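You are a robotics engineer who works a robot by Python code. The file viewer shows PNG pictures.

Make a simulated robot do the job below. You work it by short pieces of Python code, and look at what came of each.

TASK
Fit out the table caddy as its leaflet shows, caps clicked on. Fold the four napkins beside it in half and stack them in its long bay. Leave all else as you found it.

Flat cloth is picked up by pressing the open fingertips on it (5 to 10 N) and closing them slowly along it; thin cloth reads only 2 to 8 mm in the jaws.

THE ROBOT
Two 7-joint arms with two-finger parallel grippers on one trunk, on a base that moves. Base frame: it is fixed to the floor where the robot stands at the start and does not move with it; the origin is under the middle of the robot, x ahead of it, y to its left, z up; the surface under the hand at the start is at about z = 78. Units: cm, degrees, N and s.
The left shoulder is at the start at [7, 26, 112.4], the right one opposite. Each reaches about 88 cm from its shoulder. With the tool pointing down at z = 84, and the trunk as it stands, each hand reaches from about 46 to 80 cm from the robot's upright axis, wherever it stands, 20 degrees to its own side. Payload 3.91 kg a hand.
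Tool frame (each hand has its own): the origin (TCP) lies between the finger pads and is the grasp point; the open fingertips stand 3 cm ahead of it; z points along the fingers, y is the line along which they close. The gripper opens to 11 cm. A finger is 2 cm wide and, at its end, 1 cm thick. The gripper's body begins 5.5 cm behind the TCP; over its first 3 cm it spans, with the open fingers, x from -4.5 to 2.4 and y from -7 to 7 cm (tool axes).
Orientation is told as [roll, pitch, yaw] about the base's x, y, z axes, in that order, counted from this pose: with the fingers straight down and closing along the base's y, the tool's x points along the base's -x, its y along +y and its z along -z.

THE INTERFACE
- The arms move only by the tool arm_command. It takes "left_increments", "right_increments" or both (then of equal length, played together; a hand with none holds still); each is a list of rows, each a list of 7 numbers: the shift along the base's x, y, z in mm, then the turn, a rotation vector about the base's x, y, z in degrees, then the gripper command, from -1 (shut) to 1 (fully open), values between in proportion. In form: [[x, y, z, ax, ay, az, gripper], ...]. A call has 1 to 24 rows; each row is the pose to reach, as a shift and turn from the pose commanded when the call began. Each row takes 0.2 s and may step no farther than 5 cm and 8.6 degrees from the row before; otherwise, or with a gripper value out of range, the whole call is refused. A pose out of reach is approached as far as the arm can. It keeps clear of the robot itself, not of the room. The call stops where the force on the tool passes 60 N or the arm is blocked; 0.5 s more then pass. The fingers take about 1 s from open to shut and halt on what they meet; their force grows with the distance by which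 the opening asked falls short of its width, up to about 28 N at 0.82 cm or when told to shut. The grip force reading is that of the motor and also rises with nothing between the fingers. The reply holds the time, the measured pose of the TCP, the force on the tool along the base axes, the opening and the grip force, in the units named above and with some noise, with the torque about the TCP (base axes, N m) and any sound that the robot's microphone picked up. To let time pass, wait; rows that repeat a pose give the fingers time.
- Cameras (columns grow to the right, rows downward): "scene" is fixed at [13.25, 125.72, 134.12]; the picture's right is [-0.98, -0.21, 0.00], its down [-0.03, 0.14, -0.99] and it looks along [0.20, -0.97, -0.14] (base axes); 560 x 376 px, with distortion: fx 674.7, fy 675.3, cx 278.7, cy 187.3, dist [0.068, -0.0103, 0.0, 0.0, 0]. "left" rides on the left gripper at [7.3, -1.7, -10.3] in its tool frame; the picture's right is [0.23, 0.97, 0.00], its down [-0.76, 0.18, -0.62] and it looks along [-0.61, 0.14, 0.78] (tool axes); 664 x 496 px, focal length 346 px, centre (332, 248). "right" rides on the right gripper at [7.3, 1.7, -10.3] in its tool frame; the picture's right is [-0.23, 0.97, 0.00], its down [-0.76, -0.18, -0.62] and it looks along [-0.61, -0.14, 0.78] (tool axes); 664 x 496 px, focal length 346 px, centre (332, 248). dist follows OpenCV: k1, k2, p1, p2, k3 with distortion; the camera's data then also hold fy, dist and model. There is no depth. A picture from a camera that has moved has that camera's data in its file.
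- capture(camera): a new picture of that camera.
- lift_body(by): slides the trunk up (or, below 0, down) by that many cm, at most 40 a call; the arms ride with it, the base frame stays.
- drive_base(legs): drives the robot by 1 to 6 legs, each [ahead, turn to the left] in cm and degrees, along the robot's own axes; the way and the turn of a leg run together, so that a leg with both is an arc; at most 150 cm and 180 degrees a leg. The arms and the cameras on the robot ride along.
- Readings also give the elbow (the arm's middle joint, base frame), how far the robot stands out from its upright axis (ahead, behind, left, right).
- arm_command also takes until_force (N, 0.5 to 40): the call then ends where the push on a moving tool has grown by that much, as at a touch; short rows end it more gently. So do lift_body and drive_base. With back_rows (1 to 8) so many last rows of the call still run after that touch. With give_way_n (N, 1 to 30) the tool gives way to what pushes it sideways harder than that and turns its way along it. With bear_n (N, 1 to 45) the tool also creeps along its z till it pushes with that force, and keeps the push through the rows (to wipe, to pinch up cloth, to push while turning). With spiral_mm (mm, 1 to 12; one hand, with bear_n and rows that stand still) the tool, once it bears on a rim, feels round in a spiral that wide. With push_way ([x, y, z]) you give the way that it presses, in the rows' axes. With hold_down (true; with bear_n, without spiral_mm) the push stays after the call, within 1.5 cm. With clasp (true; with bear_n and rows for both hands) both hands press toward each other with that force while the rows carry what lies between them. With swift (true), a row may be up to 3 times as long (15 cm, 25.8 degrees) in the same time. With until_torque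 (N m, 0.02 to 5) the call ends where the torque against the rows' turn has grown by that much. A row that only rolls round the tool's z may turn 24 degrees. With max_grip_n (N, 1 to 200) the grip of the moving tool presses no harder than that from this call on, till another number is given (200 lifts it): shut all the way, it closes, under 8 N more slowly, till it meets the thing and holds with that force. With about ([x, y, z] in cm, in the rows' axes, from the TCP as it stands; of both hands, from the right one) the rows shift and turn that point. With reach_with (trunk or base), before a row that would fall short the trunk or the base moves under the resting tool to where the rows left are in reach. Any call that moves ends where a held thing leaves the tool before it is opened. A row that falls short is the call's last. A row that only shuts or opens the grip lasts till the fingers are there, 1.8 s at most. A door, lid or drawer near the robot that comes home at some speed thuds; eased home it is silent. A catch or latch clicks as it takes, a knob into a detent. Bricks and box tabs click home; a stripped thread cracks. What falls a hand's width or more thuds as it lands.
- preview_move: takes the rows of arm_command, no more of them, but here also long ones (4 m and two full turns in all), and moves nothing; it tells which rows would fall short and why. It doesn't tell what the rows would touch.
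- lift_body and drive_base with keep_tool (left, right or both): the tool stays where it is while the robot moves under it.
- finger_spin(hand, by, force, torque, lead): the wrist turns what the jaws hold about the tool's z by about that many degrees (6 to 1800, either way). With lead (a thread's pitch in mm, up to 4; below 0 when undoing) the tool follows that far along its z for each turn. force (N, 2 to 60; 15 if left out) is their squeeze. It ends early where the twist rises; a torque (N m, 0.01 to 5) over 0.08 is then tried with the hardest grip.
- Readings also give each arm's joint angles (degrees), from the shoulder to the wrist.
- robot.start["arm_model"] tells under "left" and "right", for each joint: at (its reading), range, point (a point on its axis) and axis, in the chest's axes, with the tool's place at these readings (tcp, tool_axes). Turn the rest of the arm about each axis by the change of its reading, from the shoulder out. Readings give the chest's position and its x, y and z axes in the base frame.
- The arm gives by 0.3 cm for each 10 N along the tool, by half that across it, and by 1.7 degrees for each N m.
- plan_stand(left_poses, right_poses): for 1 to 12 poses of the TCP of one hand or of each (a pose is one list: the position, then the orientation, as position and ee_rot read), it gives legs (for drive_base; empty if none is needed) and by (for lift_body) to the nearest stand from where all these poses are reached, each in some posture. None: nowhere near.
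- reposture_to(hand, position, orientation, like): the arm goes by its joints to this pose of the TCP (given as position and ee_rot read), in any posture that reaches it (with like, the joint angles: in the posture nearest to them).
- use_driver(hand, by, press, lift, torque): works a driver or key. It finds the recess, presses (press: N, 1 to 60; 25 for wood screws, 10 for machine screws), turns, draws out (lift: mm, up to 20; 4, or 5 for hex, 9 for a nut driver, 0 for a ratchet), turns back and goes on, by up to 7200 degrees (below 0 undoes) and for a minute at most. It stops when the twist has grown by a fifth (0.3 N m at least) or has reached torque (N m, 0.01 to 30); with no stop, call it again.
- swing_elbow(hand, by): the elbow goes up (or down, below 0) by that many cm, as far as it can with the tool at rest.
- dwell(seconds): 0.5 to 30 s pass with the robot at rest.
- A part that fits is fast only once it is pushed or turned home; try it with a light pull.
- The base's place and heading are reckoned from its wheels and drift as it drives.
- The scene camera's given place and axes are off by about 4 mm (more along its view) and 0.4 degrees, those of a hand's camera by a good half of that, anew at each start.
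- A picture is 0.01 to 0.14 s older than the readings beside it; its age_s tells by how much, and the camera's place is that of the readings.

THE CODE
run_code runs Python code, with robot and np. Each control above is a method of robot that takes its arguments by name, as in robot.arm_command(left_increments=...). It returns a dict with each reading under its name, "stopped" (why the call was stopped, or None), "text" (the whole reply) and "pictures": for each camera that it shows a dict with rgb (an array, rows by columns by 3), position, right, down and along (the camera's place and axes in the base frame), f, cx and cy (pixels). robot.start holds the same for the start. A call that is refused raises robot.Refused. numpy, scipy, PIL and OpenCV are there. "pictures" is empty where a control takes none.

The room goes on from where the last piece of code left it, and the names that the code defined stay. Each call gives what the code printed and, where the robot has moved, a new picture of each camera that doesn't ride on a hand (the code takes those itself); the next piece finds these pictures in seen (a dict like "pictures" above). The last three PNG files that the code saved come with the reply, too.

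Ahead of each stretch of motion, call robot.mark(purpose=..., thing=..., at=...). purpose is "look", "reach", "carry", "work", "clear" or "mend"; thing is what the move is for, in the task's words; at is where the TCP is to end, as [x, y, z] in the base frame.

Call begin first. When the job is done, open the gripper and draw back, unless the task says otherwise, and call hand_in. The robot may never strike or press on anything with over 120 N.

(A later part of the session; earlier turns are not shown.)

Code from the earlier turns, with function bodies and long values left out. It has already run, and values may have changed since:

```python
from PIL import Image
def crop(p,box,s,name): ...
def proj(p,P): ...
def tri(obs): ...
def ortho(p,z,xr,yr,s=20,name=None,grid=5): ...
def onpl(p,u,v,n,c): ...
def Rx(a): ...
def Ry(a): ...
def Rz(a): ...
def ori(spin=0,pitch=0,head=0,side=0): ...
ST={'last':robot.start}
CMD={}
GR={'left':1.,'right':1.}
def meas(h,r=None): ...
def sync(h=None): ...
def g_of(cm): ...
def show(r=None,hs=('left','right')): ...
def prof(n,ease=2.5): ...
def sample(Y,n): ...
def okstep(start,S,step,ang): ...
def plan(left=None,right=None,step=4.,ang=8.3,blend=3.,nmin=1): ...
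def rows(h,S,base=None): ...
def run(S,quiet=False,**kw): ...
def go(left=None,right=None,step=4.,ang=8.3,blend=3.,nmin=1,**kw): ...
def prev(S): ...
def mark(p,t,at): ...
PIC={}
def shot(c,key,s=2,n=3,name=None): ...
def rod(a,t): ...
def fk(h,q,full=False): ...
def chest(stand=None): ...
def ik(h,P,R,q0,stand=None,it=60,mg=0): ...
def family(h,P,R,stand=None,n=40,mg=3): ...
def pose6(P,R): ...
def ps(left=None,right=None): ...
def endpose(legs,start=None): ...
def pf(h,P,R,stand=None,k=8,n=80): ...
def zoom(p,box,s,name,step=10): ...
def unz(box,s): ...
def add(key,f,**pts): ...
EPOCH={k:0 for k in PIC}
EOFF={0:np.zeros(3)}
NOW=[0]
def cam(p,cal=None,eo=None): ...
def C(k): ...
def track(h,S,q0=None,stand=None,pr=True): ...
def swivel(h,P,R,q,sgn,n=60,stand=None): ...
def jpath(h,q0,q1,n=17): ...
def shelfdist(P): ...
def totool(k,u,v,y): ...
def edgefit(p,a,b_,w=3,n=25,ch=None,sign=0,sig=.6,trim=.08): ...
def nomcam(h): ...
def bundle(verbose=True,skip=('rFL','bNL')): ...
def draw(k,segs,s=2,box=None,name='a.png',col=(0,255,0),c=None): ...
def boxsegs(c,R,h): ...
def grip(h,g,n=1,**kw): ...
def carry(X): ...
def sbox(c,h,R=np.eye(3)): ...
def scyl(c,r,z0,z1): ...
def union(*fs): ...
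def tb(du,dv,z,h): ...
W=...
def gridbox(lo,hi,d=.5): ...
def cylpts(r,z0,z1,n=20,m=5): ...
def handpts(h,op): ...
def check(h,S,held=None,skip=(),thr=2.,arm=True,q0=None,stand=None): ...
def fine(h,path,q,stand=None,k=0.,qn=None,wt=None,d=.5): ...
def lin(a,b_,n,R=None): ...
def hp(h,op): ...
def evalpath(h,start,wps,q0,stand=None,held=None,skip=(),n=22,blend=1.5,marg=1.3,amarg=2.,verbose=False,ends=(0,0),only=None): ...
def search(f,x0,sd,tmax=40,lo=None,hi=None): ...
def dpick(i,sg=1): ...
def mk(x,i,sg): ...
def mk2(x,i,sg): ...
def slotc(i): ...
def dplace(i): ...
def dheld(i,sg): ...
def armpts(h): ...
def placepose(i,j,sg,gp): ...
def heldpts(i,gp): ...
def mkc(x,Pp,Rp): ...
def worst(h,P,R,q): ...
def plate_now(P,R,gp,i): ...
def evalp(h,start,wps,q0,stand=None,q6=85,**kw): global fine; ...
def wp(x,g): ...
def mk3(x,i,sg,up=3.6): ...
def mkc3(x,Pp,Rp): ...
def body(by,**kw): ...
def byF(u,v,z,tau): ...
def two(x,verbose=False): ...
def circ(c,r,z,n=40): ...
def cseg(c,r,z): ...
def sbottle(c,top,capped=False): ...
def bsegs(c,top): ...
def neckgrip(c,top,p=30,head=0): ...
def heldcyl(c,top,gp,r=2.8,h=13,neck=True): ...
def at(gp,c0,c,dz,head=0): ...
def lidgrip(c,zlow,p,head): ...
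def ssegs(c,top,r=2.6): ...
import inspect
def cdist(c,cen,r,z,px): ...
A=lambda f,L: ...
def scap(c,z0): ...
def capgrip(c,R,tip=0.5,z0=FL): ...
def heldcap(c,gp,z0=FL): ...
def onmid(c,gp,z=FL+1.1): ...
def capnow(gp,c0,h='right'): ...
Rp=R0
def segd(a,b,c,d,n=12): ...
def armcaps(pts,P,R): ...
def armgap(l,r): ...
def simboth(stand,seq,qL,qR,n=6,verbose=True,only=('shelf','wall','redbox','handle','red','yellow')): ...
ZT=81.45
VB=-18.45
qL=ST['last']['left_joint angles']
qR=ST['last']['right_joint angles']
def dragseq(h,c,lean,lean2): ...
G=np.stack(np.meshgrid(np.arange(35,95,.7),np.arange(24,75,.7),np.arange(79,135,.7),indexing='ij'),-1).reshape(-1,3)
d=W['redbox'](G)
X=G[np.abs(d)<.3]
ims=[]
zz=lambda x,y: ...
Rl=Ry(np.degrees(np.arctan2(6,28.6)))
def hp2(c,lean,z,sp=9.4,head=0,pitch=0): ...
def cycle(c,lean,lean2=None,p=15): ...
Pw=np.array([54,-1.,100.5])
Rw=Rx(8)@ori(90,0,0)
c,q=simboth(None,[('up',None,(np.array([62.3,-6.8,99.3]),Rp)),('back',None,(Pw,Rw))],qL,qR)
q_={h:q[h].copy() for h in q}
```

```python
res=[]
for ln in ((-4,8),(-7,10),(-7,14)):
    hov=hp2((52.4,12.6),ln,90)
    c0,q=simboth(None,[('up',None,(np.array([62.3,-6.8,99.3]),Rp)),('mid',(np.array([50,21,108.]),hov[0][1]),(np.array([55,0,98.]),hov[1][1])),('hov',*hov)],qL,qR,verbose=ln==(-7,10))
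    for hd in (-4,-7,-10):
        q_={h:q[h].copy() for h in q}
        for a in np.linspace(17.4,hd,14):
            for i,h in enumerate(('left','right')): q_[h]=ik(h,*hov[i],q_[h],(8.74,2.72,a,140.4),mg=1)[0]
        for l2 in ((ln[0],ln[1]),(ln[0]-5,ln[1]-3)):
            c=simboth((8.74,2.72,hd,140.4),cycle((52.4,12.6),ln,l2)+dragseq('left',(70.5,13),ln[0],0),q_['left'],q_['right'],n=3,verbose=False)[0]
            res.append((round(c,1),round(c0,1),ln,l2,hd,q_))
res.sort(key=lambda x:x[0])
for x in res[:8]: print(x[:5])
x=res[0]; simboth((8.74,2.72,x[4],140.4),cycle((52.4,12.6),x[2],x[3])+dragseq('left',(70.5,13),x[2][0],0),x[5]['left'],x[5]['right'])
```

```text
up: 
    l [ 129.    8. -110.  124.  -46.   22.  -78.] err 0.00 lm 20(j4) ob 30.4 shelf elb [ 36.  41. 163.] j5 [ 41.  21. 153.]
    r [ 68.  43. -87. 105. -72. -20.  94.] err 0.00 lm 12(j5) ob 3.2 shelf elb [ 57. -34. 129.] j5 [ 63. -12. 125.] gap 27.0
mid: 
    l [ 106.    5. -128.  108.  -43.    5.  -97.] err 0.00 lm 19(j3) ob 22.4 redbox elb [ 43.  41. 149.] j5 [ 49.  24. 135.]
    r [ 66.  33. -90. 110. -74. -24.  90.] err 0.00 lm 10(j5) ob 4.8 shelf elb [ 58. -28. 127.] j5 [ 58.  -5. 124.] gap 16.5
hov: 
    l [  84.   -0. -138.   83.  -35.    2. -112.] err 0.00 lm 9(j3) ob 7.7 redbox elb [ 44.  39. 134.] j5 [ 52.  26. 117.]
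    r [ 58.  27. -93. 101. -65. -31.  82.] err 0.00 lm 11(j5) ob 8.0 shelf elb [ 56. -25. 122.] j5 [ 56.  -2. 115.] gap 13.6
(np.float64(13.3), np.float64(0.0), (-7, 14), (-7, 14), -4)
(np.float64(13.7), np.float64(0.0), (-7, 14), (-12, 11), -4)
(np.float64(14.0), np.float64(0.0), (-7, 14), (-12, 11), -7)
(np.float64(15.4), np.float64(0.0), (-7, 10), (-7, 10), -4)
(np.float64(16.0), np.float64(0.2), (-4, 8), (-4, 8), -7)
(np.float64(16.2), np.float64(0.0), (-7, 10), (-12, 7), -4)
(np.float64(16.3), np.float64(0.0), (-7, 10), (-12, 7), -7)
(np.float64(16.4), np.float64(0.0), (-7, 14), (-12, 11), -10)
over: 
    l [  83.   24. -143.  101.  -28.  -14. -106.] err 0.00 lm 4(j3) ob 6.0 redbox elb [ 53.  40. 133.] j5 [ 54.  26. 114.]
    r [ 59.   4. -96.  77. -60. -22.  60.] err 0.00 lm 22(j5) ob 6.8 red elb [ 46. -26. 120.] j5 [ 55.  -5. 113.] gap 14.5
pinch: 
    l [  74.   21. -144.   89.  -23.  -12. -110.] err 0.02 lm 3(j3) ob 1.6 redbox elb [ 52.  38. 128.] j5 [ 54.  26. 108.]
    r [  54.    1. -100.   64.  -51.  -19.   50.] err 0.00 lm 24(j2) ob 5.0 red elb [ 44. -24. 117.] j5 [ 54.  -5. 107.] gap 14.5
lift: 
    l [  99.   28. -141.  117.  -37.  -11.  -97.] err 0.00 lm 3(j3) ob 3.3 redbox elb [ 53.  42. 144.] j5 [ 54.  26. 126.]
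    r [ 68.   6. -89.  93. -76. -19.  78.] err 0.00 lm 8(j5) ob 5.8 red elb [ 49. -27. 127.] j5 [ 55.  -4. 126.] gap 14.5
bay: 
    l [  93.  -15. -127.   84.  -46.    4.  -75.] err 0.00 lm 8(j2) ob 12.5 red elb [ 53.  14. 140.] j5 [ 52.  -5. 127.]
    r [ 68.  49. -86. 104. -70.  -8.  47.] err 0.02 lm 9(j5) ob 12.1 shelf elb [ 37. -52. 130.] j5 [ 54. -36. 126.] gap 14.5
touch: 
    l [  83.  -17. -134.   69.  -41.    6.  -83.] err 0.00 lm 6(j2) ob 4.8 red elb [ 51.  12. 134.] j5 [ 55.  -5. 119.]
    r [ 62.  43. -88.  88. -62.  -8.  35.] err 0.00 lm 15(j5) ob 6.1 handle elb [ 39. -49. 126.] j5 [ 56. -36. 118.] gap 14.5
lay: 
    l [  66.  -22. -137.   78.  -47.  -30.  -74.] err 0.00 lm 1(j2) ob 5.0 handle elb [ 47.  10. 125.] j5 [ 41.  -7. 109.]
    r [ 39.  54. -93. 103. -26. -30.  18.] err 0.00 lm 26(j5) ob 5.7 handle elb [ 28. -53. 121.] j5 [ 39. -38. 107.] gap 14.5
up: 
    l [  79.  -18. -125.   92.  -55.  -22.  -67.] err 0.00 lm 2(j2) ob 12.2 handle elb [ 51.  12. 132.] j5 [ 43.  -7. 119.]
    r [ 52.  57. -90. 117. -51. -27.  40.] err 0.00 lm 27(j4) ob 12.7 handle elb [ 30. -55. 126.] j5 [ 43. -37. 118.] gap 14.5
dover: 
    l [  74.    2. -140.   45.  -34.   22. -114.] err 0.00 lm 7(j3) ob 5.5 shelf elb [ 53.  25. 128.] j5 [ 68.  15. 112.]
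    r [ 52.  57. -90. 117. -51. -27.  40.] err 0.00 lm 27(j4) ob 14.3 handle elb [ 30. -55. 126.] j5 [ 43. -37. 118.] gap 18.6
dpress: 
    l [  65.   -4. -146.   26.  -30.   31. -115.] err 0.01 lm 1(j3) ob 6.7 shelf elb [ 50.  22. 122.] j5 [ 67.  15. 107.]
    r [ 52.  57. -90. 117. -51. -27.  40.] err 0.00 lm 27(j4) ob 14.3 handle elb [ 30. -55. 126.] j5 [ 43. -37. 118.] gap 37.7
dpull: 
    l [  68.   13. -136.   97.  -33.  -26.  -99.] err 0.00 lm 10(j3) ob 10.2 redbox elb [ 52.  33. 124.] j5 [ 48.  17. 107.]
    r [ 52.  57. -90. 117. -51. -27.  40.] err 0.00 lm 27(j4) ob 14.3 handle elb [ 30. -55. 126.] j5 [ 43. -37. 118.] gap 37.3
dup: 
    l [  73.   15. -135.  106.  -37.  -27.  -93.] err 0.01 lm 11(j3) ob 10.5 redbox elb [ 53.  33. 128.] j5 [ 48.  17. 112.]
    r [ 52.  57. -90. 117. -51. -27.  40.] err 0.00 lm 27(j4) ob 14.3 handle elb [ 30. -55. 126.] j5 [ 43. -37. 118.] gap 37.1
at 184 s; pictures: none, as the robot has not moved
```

```python
sync('right'); Pm,Rm=CMD['right']
LN=(-5,12); LB=(-10,10); gO=g_of(5.4)
mark('clear','red cap',Pm+[-1,3.5,2.5])
r=run({'right':[(Pm+[0,0,-.25],Rm,-1),(Pm+[0,0,-.45],Rm,-1),(Pm+[0,0,-.45],Rm,-1)]})
r=grip('right',g_of(2.6),1,max_grip_n=200)
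hov=hp2((52.4,12.6),LN,90)
wr=[(Pm+[0,0,.8],Rm,g_of(2.8)),(Pm+[.4,3.6,2.2],Rm,g_of(3.2)),(np.array([55,2.5,96.5]),hov[1][1],gO),(*hov[1],gO)]
wl=[(np.array([50,21,105.]),hov[0][1],g_of(7)),(*hov[0],gO)]
ow3=('shelf','long','handle','wall','p1','tray','red','yellow','redbox')
evalp('right',(*CMD['right'],GR['right']),wr,np.array(ST['last']['right_joint angles']),only=ow3,n=30,verbose=True)
evalp('left',(*CMD['left'],GR['left']),wl,np.array(ST['last']['left_joint angles']),only=ow3,n=30,verbose=True)
S=plan(left=wl,right=wr,step=3.2,blend=1.2); print(len(S['left'])); prev(S)
```

```text
t 184.3 stopped: None
  right uvz [62.44 -6.84 95.9 ] rpy [ -0.4 -10.2  69.9] F [-0.29 -0.09 -2.9 ] M [ 0.02 -0.04  0.02] open 1.26 grip 12.9 elbow [ 56.04 -33.68 127.2 ] q [64.0, 41.7, -87.7, 100.9, -67.2, -22.5, 89.9]
  | right joints allow a turn about the tool's z of: [80.0, -280.0]
  | stops so far: 1
t 185.2 stopped: None
  right uvz [62.39 -6.88 95.89] rpy [ -0.4 -10.2  69.9] F [-0.16 -0.16  0.1 ] M [ 0.02 -0.02  0.01] open 2.55 grip 0.1 elbow [ 56.04 -33.68 127.2 ] q [63.9, 41.8, -87.7, 101.0, -67.2, -22.5, 89.9]
  | right joints allow a turn about the tool's z of: [80.0, -280.0]
  | stops so far: 1
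cost 16.4 len 21 jt 89 jstep 1 err 0.01 limit margin [103.  52.  54.  38.  12.  84.  77.] {'fing/red': 0.1, 'j5/shelf': 3.1}
    [62.3 -6.8 96.6] [ 65.  42. -87. 102. -68. -22.  91.] elb [ 56. -34. 128.] j5 [ 63. -12. 122.]
    [62.6 -4.3 98.1] [ 67.  39. -87. 101. -71. -22.  95.] elb [ 57. -31. 128.] j5 [ 64.  -9. 124.]
    [60.7 -1.8 98. ] [ 67.  36. -88. 103. -71. -22.  94.] elb [ 58. -30. 128.] j5 [ 62.  -7. 124.]
    [58.   0.3 97.3] [ 66.  33. -89. 105. -71. -24.  91.] elb [ 58. -28. 127.] j5 [ 60.  -5. 123.]
    [55.7  1.9 96.7] [ 65.  31. -90. 106. -70. -25.  88.] elb [ 58. -27. 126.] j5 [ 59.  -4. 122.]
    [53.9  2.5 93.8] [ 61.  29. -91. 105. -67. -28.  84.] elb [ 57. -26. 124.] j5 [ 57.  -3. 119.]
    [52.4  2.6 90.1] [ 57.  29. -93. 102. -62. -31.  80.] elb [ 55. -26. 121.] j5 [ 56.  -3. 115.]
    max|q6| 31 total 16.4
cost 2.7 len 39 jt 190 jstep 3 err 0.00 limit margin [43. 21.  8. 20. 38. 94. 62.] {}
    [ 44.   16.1 126. ] [ 127.    8. -112.  124.  -46.   21.  -79.] elb [ 36.  41. 162.] j5 [ 41.  21. 152.]
    [ 45.5  17.3 120.9] [ 122.    7. -117.  122.  -46.   15.  -83.] elb [ 39.  41. 159.] j5 [ 44.  21. 147.]
    [ 47.3  18.7 114.6] [ 114.    5. -122.  117.  -46.    9.  -88.] elb [ 41.  41. 154.] j5 [ 46.  22. 141.]
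    [ 49.   20.2 108.4] [ 107.    3. -128.  110.  -44.    5.  -94.] elb [ 43.  40. 150.] j5 [ 48.  23. 135.]
    [ 50.3  21.1 103.3] [ 101.    2. -132.  104.  -43.    2.  -99.] elb [ 44.  40. 145.] j5 [ 50.  23. 130.]
    [51.3 21.7 96.7] [  93.    0. -135.   95.  -40.    1. -104.] elb [ 44.  39. 140.] j5 [ 51.  24. 123.]
    [52.4 22.3 90.1] [  84.   -2. -139.   83.  -36.    1. -110.] elb [ 44.  38. 134.] j5 [ 52.  25. 117.]
    max|q6| 21 total 2.7
15
15 rows: every row is in reach
at 185 s; pictures: scene
```

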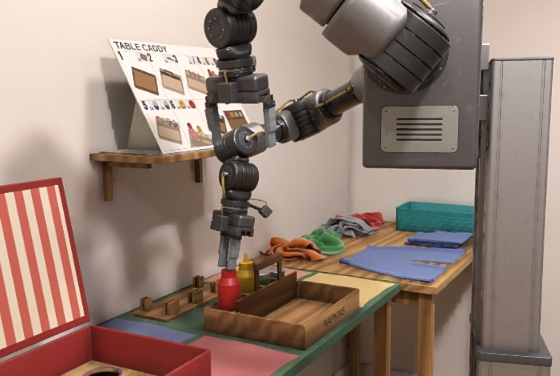

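```python
wr[1]=(Pm+[.8,3.5,2.2],Rm,g_of(3.2))
S=plan(left=wl,right=wr,step=3.2,blend=1.2)
mark('reach','red napkin',[52.4,12.6,ZT])
r=run(S)
shot('right','n1',s=0); EPOCH['n1']=1
print(endpose([[2.5,-25.4]]), r['robot x, y, heading'])
```

```text
t 188.7 stopped: None
  left uvz [52.31 22.23 90.06] rpy [-0.2  4.7 89.7] F [ 0.22 -0.04 -0.3 ] M [-0.01  0.04  0.  ] open 5.4 grip 0.1 elbow [ 42.61  40.6  130.5 ] q [77.5, 3.9, -123.7, 81.1, -50.0, -5.2, -119.5]
  right uvz [52.47  2.56 90.15] rpy [ -0.1 -12.   90.2] F [-0.07 -0.13  0.  ] M [ 0.01 -0.01  0.  ] open 5.25 grip 0.0 elbow [ 55.61 -25.96 121.6 ] q [57.4, 28.5, -93.5, 101.6, -62.0, -30.4, 80.0]
  | left joints allow a turn about the tool's z of: [60.0, -310.0]
  | right joints allow a turn about the tool's z of: [100.0, -270.0]
  | stops so far: 1
[11.11  2.5  -7.9 ] [8.93, -0.4, 0.1]
at 189 s; pictures: scene
```

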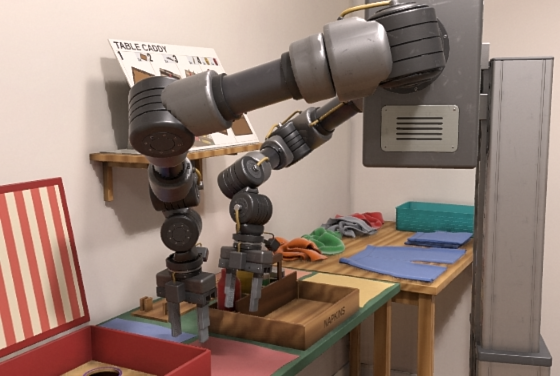

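```python
r=robot.drive_base(legs=[[2.5,-25.4]],keep_tool='both'); ST['last']=r; sync(); show(r); print(r['robot x, y, heading'],chest())
NOW[0]=2; EOFF[2]=np.zeros(3)
shot('right','n2'); EPOCH['n2']=2
shot('left','n3',s=0); EPOCH['n3']=2
a=ortho(C('n1'),78.5,(35,70),(-8,30),s=18); b=ortho(C('n2'),78.5,(35,70),(-8,30),s=18)
Image.fromarray(np.hstack([a,b])).save('a.png')
```

```text
t 193.2 stopped: None
  left uvz [52.42 22.03 90.01] rpy [-0.2  4.8 89.6] F [ 0.22 -0.04 -0.6 ] M [-0.01  0.04  0.  ] open 5.4 grip 0.2 elbow [ 55.18  42.97 130.9 ] q [76.2, 35.4, -127.5, 110.5, -44.2, -24.4, -104.9]
  right uvz [52.4   2.43 90.18] rpy [ -0.2 -12.1  89.9] F [-0.2  -0.38  0.3 ] M [ 0.03 -0.03  0.01] open 5.25 grip 0.0 elbow [ 47.2  -25.55 121.3 ] q [60.2, 0.2, -96.9, 80.1, -65.0, -23.7, 65.1]
  | stops so far: 1
[11.65, -0.48, -25.6] (array([ 11.23,   2.92, 140.44]), array([[ 0.99,  0.14,  0.  ],
       [-0.14,  0.99, -0.  ],
       [-0.  , -0.  ,  1.  ]]))
at 193 s; pictures: scene, n2.png, a.png
```

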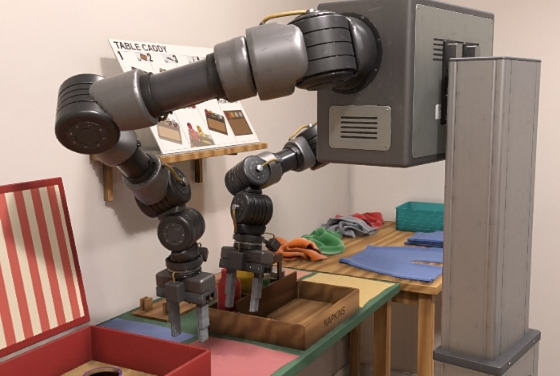

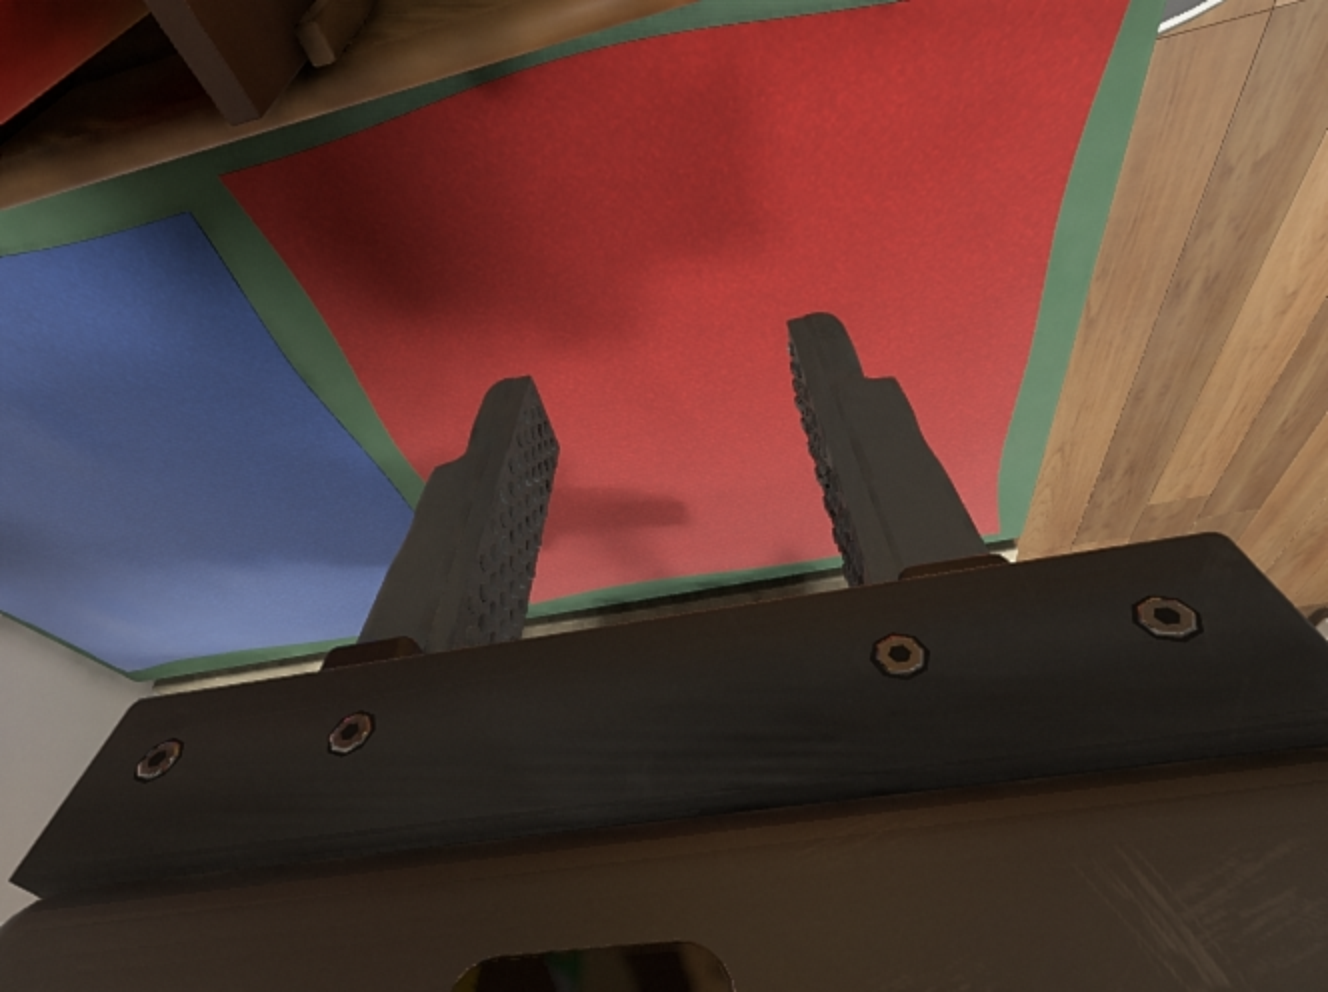

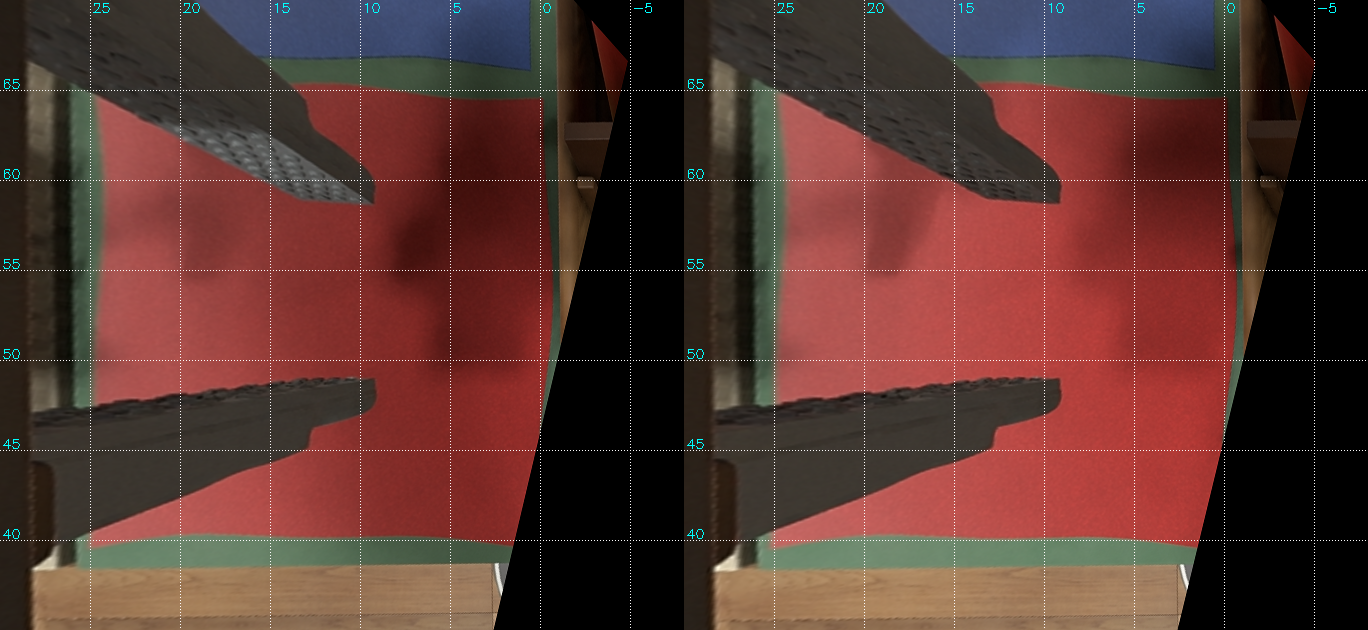

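```python
NC=(52.35,12.4)
dn=hp2(NC,LN,82.1)
r=go(left=[(*dn[0],gO)],right=[(*dn[1],gO)],step=2.2)
def both(g,n=1,**kw): return run({h:[(CMD[h][0],CMD[h][1],x) for x in (g if isinstance(g,list) else [g]*n)] for h in ('left','right')},**kw)
r=both(gO,5,bear_n=7)
print(r['text'][:200])
```

```text
t 194.8 stopped: None
  left uvz [52.36 22.06 82.16] rpy [-0.1  4.8 90.2] F [ 0.22 -0.04 -0.7 ] M [-0.01  0.04  0.  ] open 5.4 grip 0.0 elbow [ 53.29  41.96 124.7 ] q [64.6, 33.2, -124.3, 96.6, -38.1, -24.1, -114.9]
  right uvz [52.34  2.43 82.19] rpy [ -0.1 -12.1  89.9] F [-0.13  0.07  0.4 ] M [-0.04 -0.02  0.02] open 5.25 grip 0.0 elbow [ 44.68 -23.52 117.5 ] q [53.5, -2.4, -101.4, 65.3, -53.9, -22.0, 52.1]
  | left joints allow a turn about the tool's z of: [60.0, -310.0]
  | right joints allow a turn about the tool's z of: [170.0, -250.0]
  | stops so far: 1
t 196.3 stopped: None
  left uvz [52.35 22.01 81.24] rpy [-0.2  4.7 90.1] F [1.06 0.96 4.6 ] M [ 0.06  0.04 -0.02] open 5.4 grip 0.1 elbow [ 53.1   41.58 124.  ] q [63.5, 32.6, -124.4, 94.7, -37.2, -23.8, -115.8]
  right uvz [52.34  2.58 81.31] rpy [ -0.2 -12.1  89.9] F [ 0.43 -0.7   3.7 ] M [-0.1   0.11  0.05] open 5.25 grip 0.1 elbow [ 44.41 -22.97 117.2 ] q [52.7, -3.2, -101.9, 62.9, -52.7, -21.3, 50.5]
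  | left joints allow a turn about the tool's z of: [60.0, -330.0]
  | right joints allow a turn about the tool's z of: [180.0, -250.0]
  | stops so far: 1
time: 196.3
left_position: [56.54, 5.35, 81.24]
left_ee_rot: [-0.2, 4.7, 72.7]
left_wrist_force: [1.3, 0.6, 4.6]
left_mean force: [0.47, 0.08, 0.81]
left_wrist_torque: [0.07, 0.02, -0.02]
left_opening
at 196 s; pictures: scene
```

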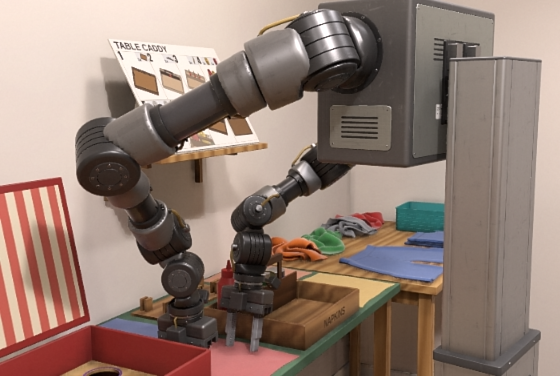

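```python
ramp=[gO,gO]+[g_of(x) for x in (4.8,4.2,3.6,3.0,2.4,1.8,1.2,.6)]+[-1,-1]
r=both(ramp,bear_n=7)
shot('right','n4'); EPOCH['n4']=2
shot('left','n5'); EPOCH['n5']=2
```

```text
t 200.8 stopped: None
  left uvz [52.34 21.87 81.25] rpy [ 0.   5.3 90.3] F [-0.   -1.99  3.6 ] M [-0.05  0.03  0.01] open 0.18 grip 27.9 elbow [ 53.04  41.77 124.  ] q [63.4, 32.8, -124.2, 94.6, -36.7, -23.3, -116.2]
  right uvz [52.25  2.67 81.29] rpy [ -0.1 -12.3  90.1] F [-1.75 -0.44 11.2 ] M [-0.09  0.06  0.02] open 0.18 grip 27.0 elbow [ 44.31 -23.   117.1 ] q [52.6, -3.2, -101.7, 62.8, -52.6, -21.3, 50.2]
  | left joints allow a turn about the tool's z of: [60.0, -330.0]
  | right joints allow a turn about the tool's z of: [180.0, -250.0]
  | stops so far: 1
at 201 s; pictures: scene, n4.png, n5.png
```

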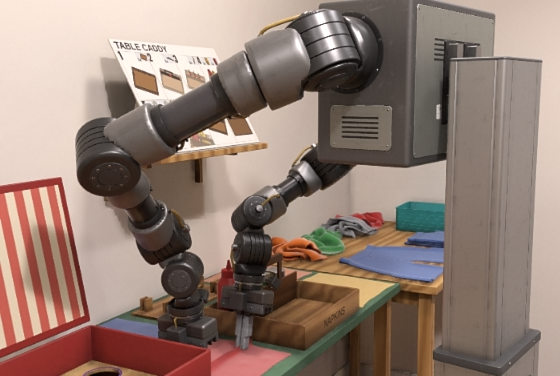

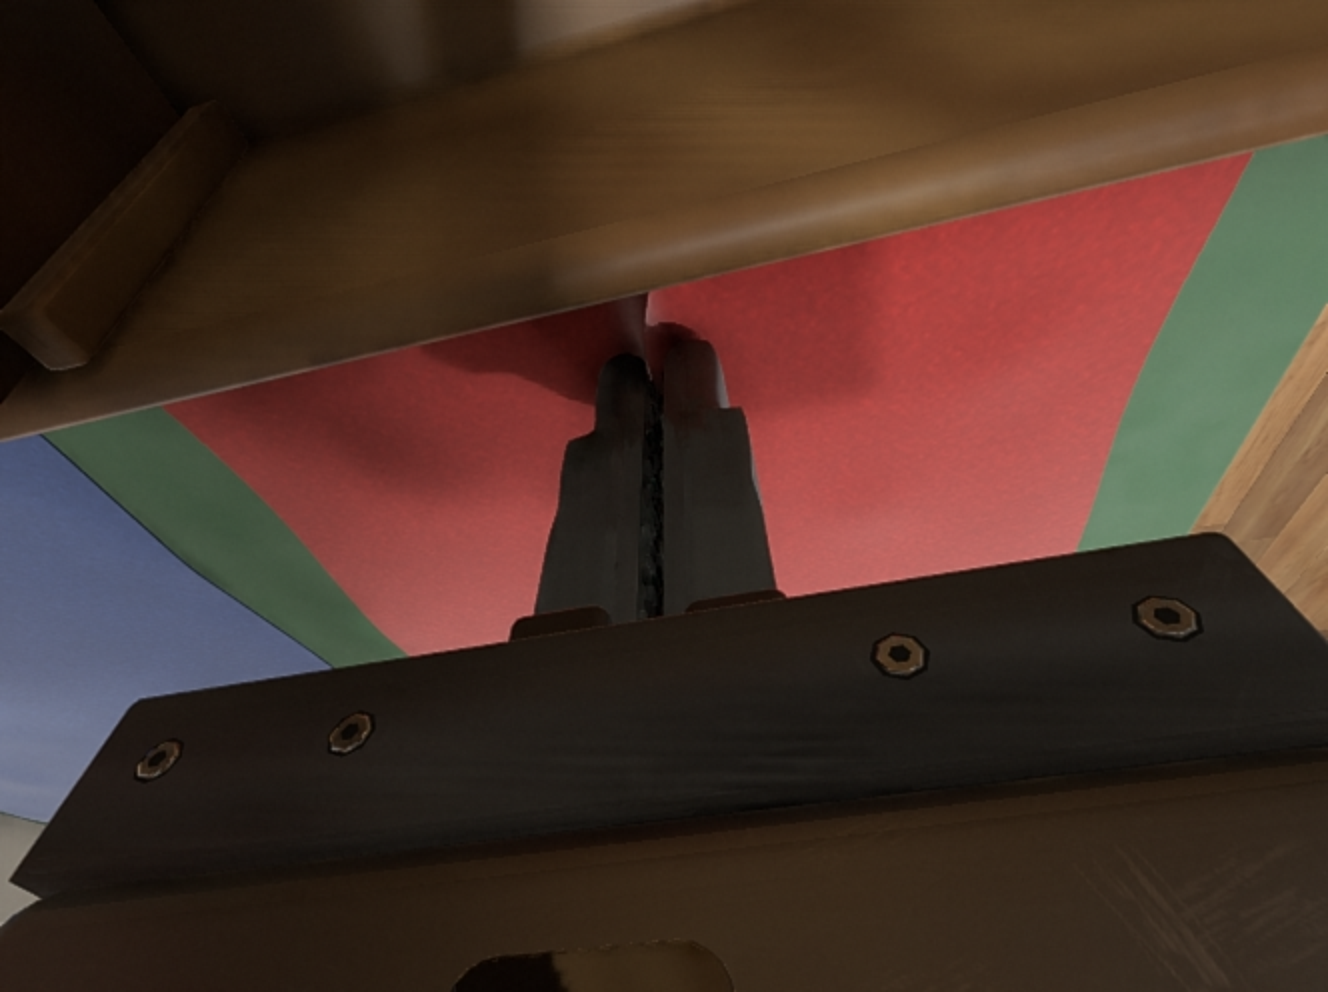

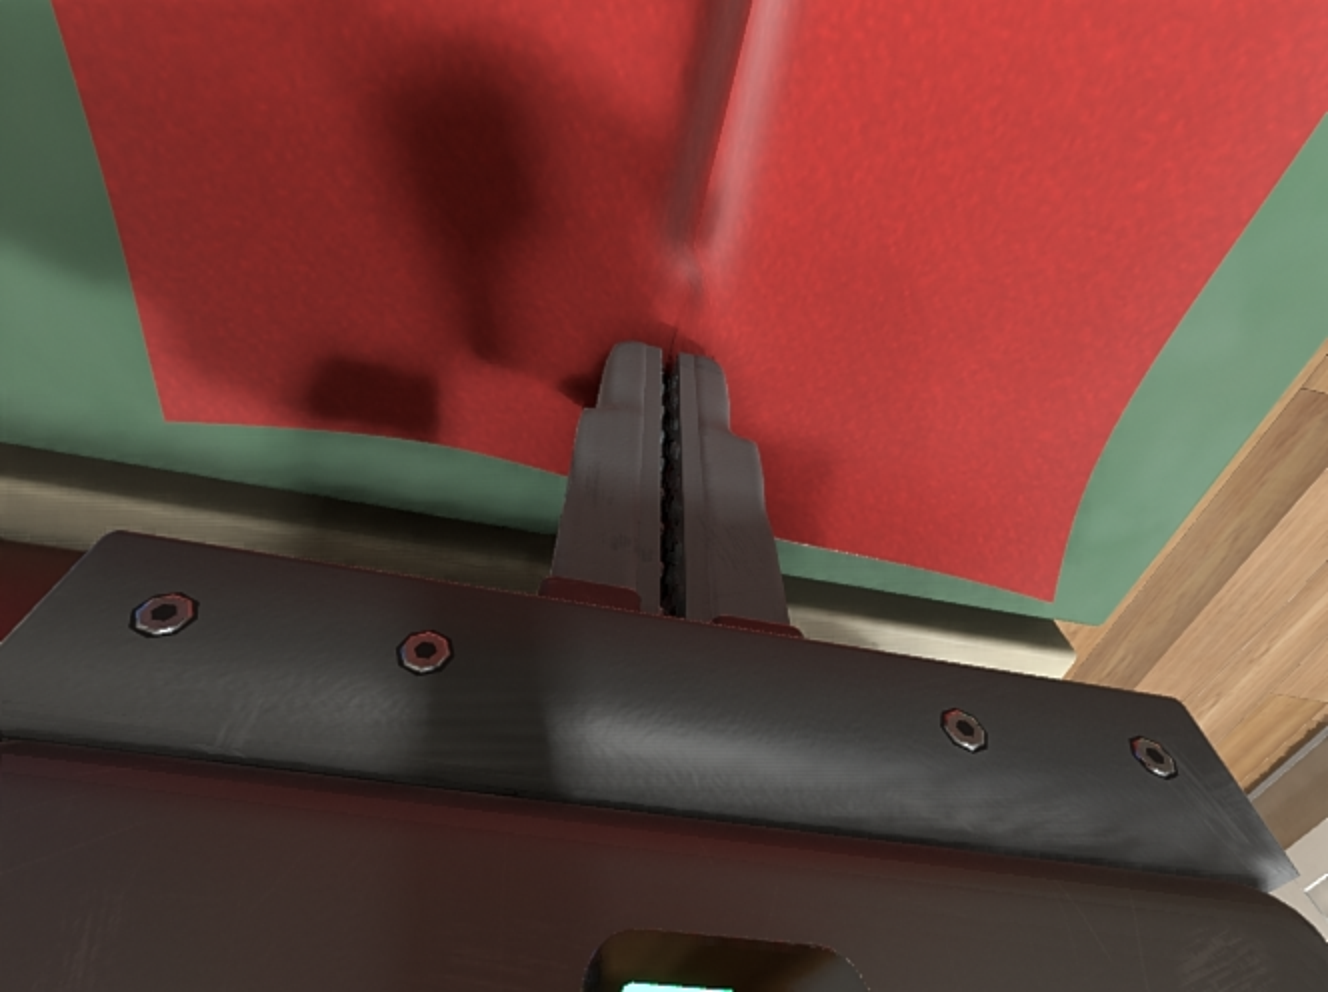

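```python
a=ortho(C('n4'),78.5,(35,70),(-3,30),s=18); b=ortho(C('n5'),78.5,(35,70),(-3,30),s=18)
Image.fromarray(np.hstack([b,a])).save('a.png')
zoom(PIC['n5'],(270,80,410,240),6,'b.png'); 
shot('scene','S8',s=0); zoom(PIC['S8'],(150,290,330,376),6,'c.png');
```

```text
at 201 s; pictures: a.png, b.png, c.png
```

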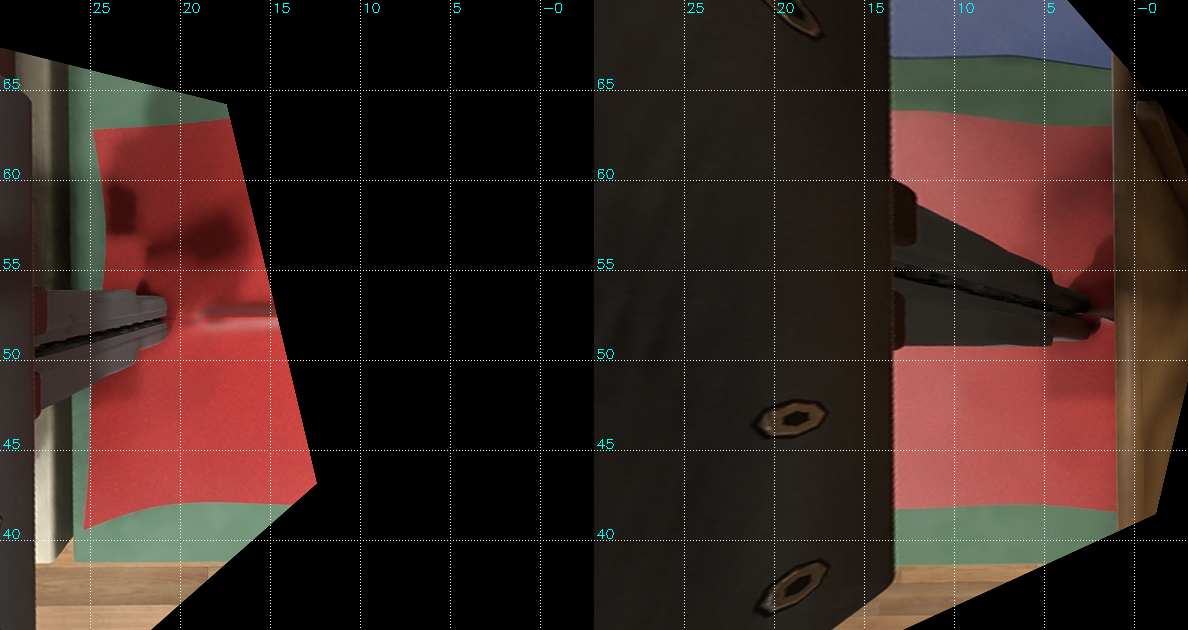

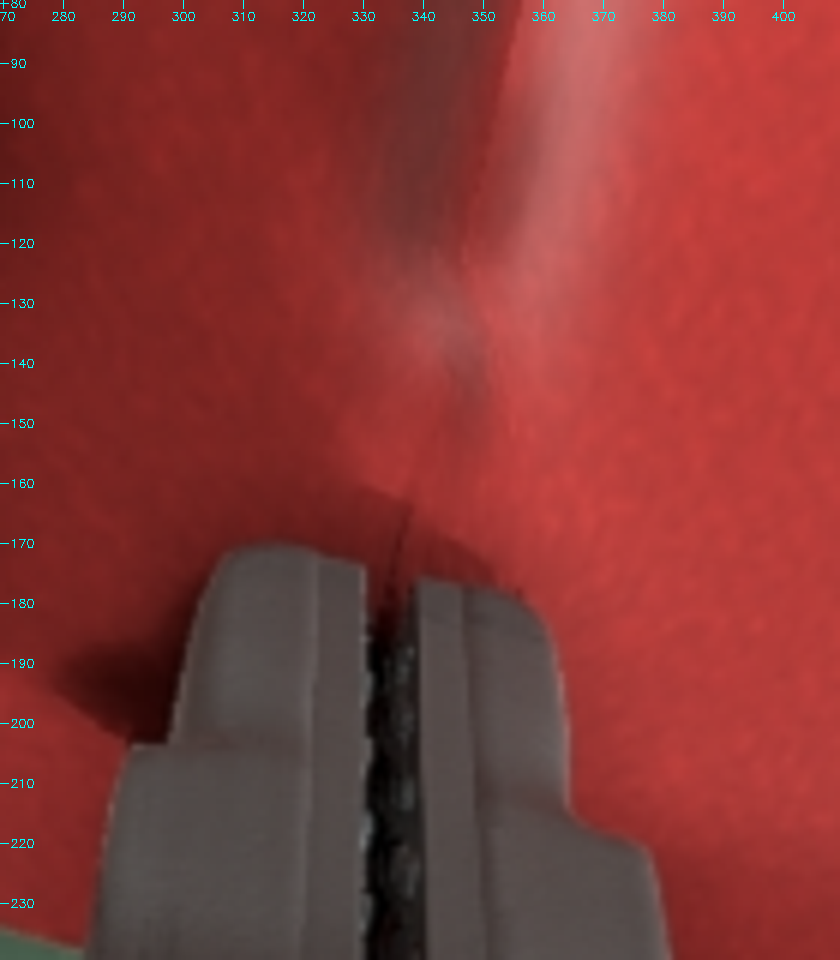

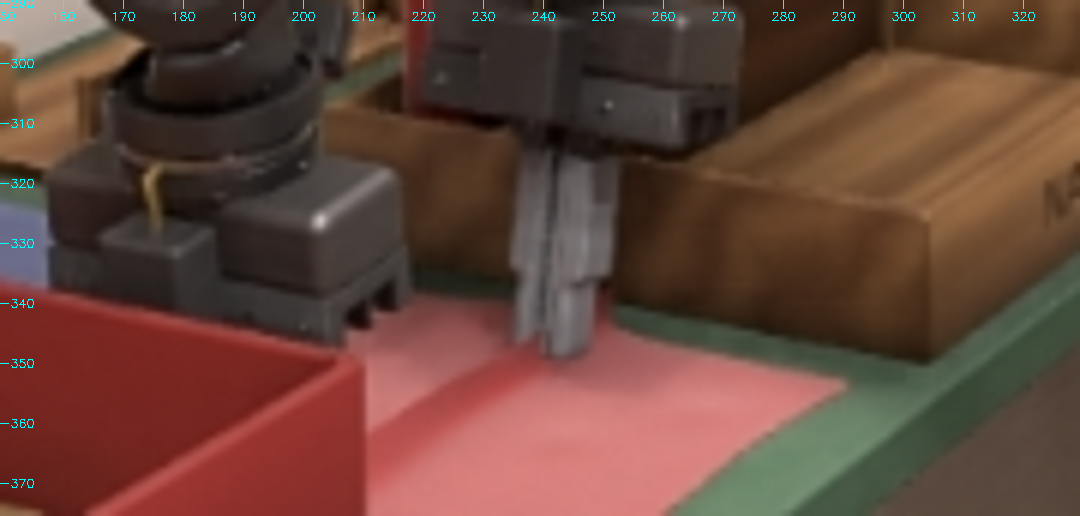

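```python
mark('work','red napkin',[52.35,12.4,100.5])
up=hp2(NC,LN,86)
r=go(left=[(*up[0],-1)],right=[(*up[1],-1)],step=1.3)
shot('left','n6'); EPOCH['n6']=2
shot('right','n7'); EPOCH['n7']=2
```

```text
t 202.8 stopped: None
  left uvz [52.36 22.06 85.75] rpy [-0.1  5.  89.7] F [ 0.2  -4.65 -0.6 ] M [-0.15  0.02  0.  ] open 0.18 grip 27.4 elbow [ 53.76  43.15 126.9 ] q [68.4, 35.4, -123.2, 103.2, -42.4, -25.1, -111.7]
  right uvz [52.44  2.44 85.87] rpy [  0.1 -11.9  89.9] F [-0.39  4.91 -0.2 ] M [ 0.06 -0.05  0.  ] open 0.18 grip 27.0 elbow [ 45.76 -24.64 119.  ] q [56.0, -0.9, -98.0, 72.1, -60.0, -23.8, 57.1]
  | left joints allow a turn about the tool's z of: [70.0, -300.0]
  | right joints allow a turn about the tool's z of: [150.0, -260.0]
  | stops so far: 1
at 203 s; pictures: scene, n6.png, n7.png
```

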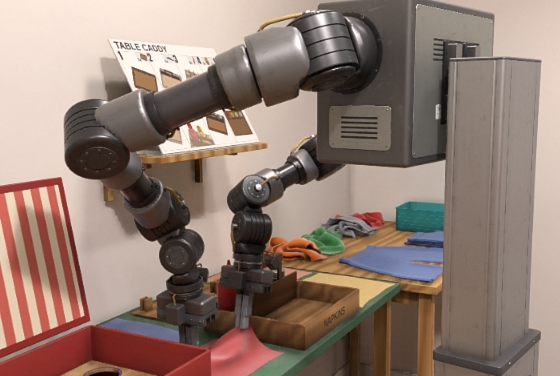

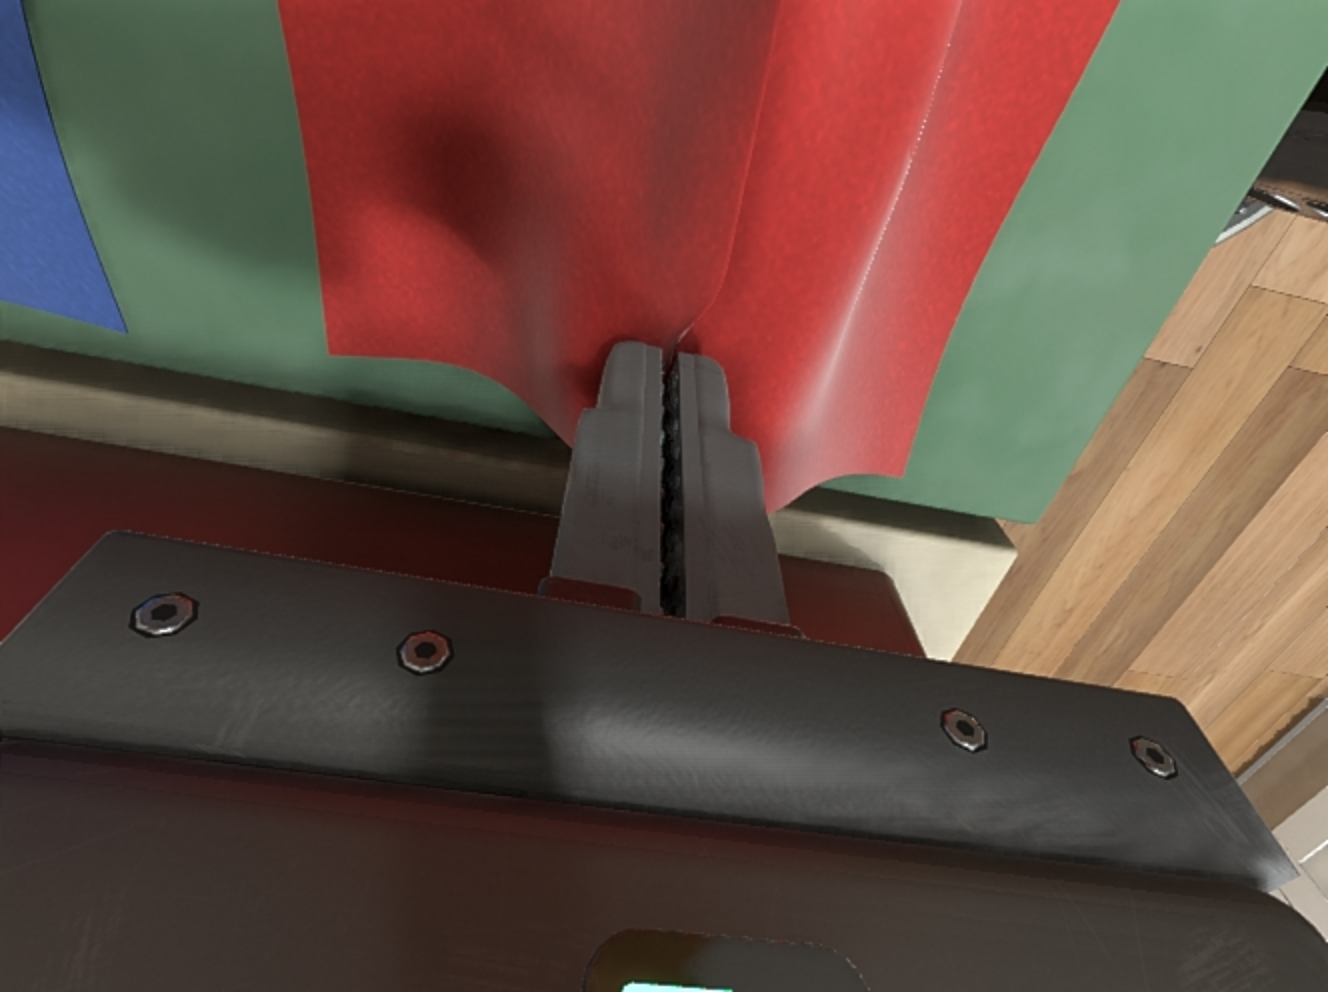

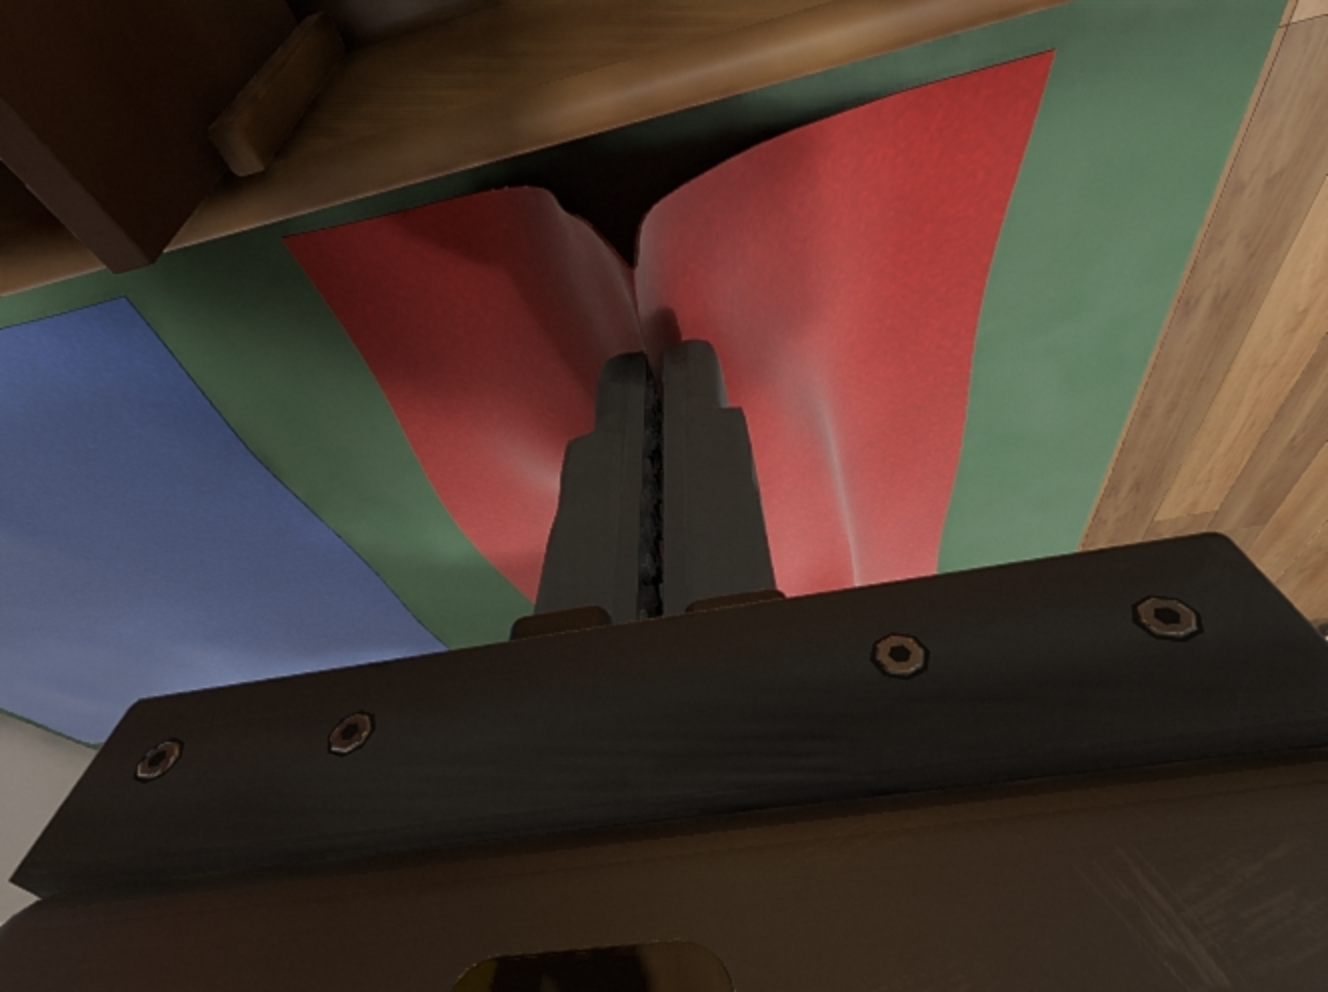

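```python
sync()
SP=9.15
up=hp2((52.35,12.3),LN,101,sp=SP); m=hp2((52.35,12.3),LN,88,sp=SP)
r=go(left=[(*m[0],-1),(*up[0],-1)],right=[(*m[1],-1),(*up[1],-1)],step=2.2,blend=1)
shot('left','n8'); EPOCH['n8']=2
shot('right','n9'); EPOCH['n9']=2
shot('scene','S9',s=0); zoom(PIC['S9'],(130,200,330,376),5,'c.png');
```

```text
t 205.0 stopped: None
  left uvz [ 52.35  21.83 101.11] rpy [-0.1  4.7 89.7] F [ 0.07 -1.23 -0.6 ] M [-0.03  0.01  0.  ] open 0.18 grip 27.9 elbow [ 55.44  45.14 137.51] q [87.2, 39.6, -119.2, 125.8, -60.2, -19.4, -91.3]
  right uvz [ 52.38   2.48 101.07] rpy [  0.1 -11.6  89.9] F [-0.01  1.36  0.2 ] M [-0.02  0.    0.01] open 0.18 grip 26.6 elbow [ 51.09 -25.91 130.8 ] q [75.8, -0.1, -99.1, 95.4, -70.4, -14.1, 84.6]
  | left joints allow a turn about the tool's z of: [80.0, -260.0]
  | right joints allow a turn about the tool's z of: [90.0, -280.0]
  | stops so far: 1
at 206 s; pictures: scene, n8.png, n9.png, c.png
```

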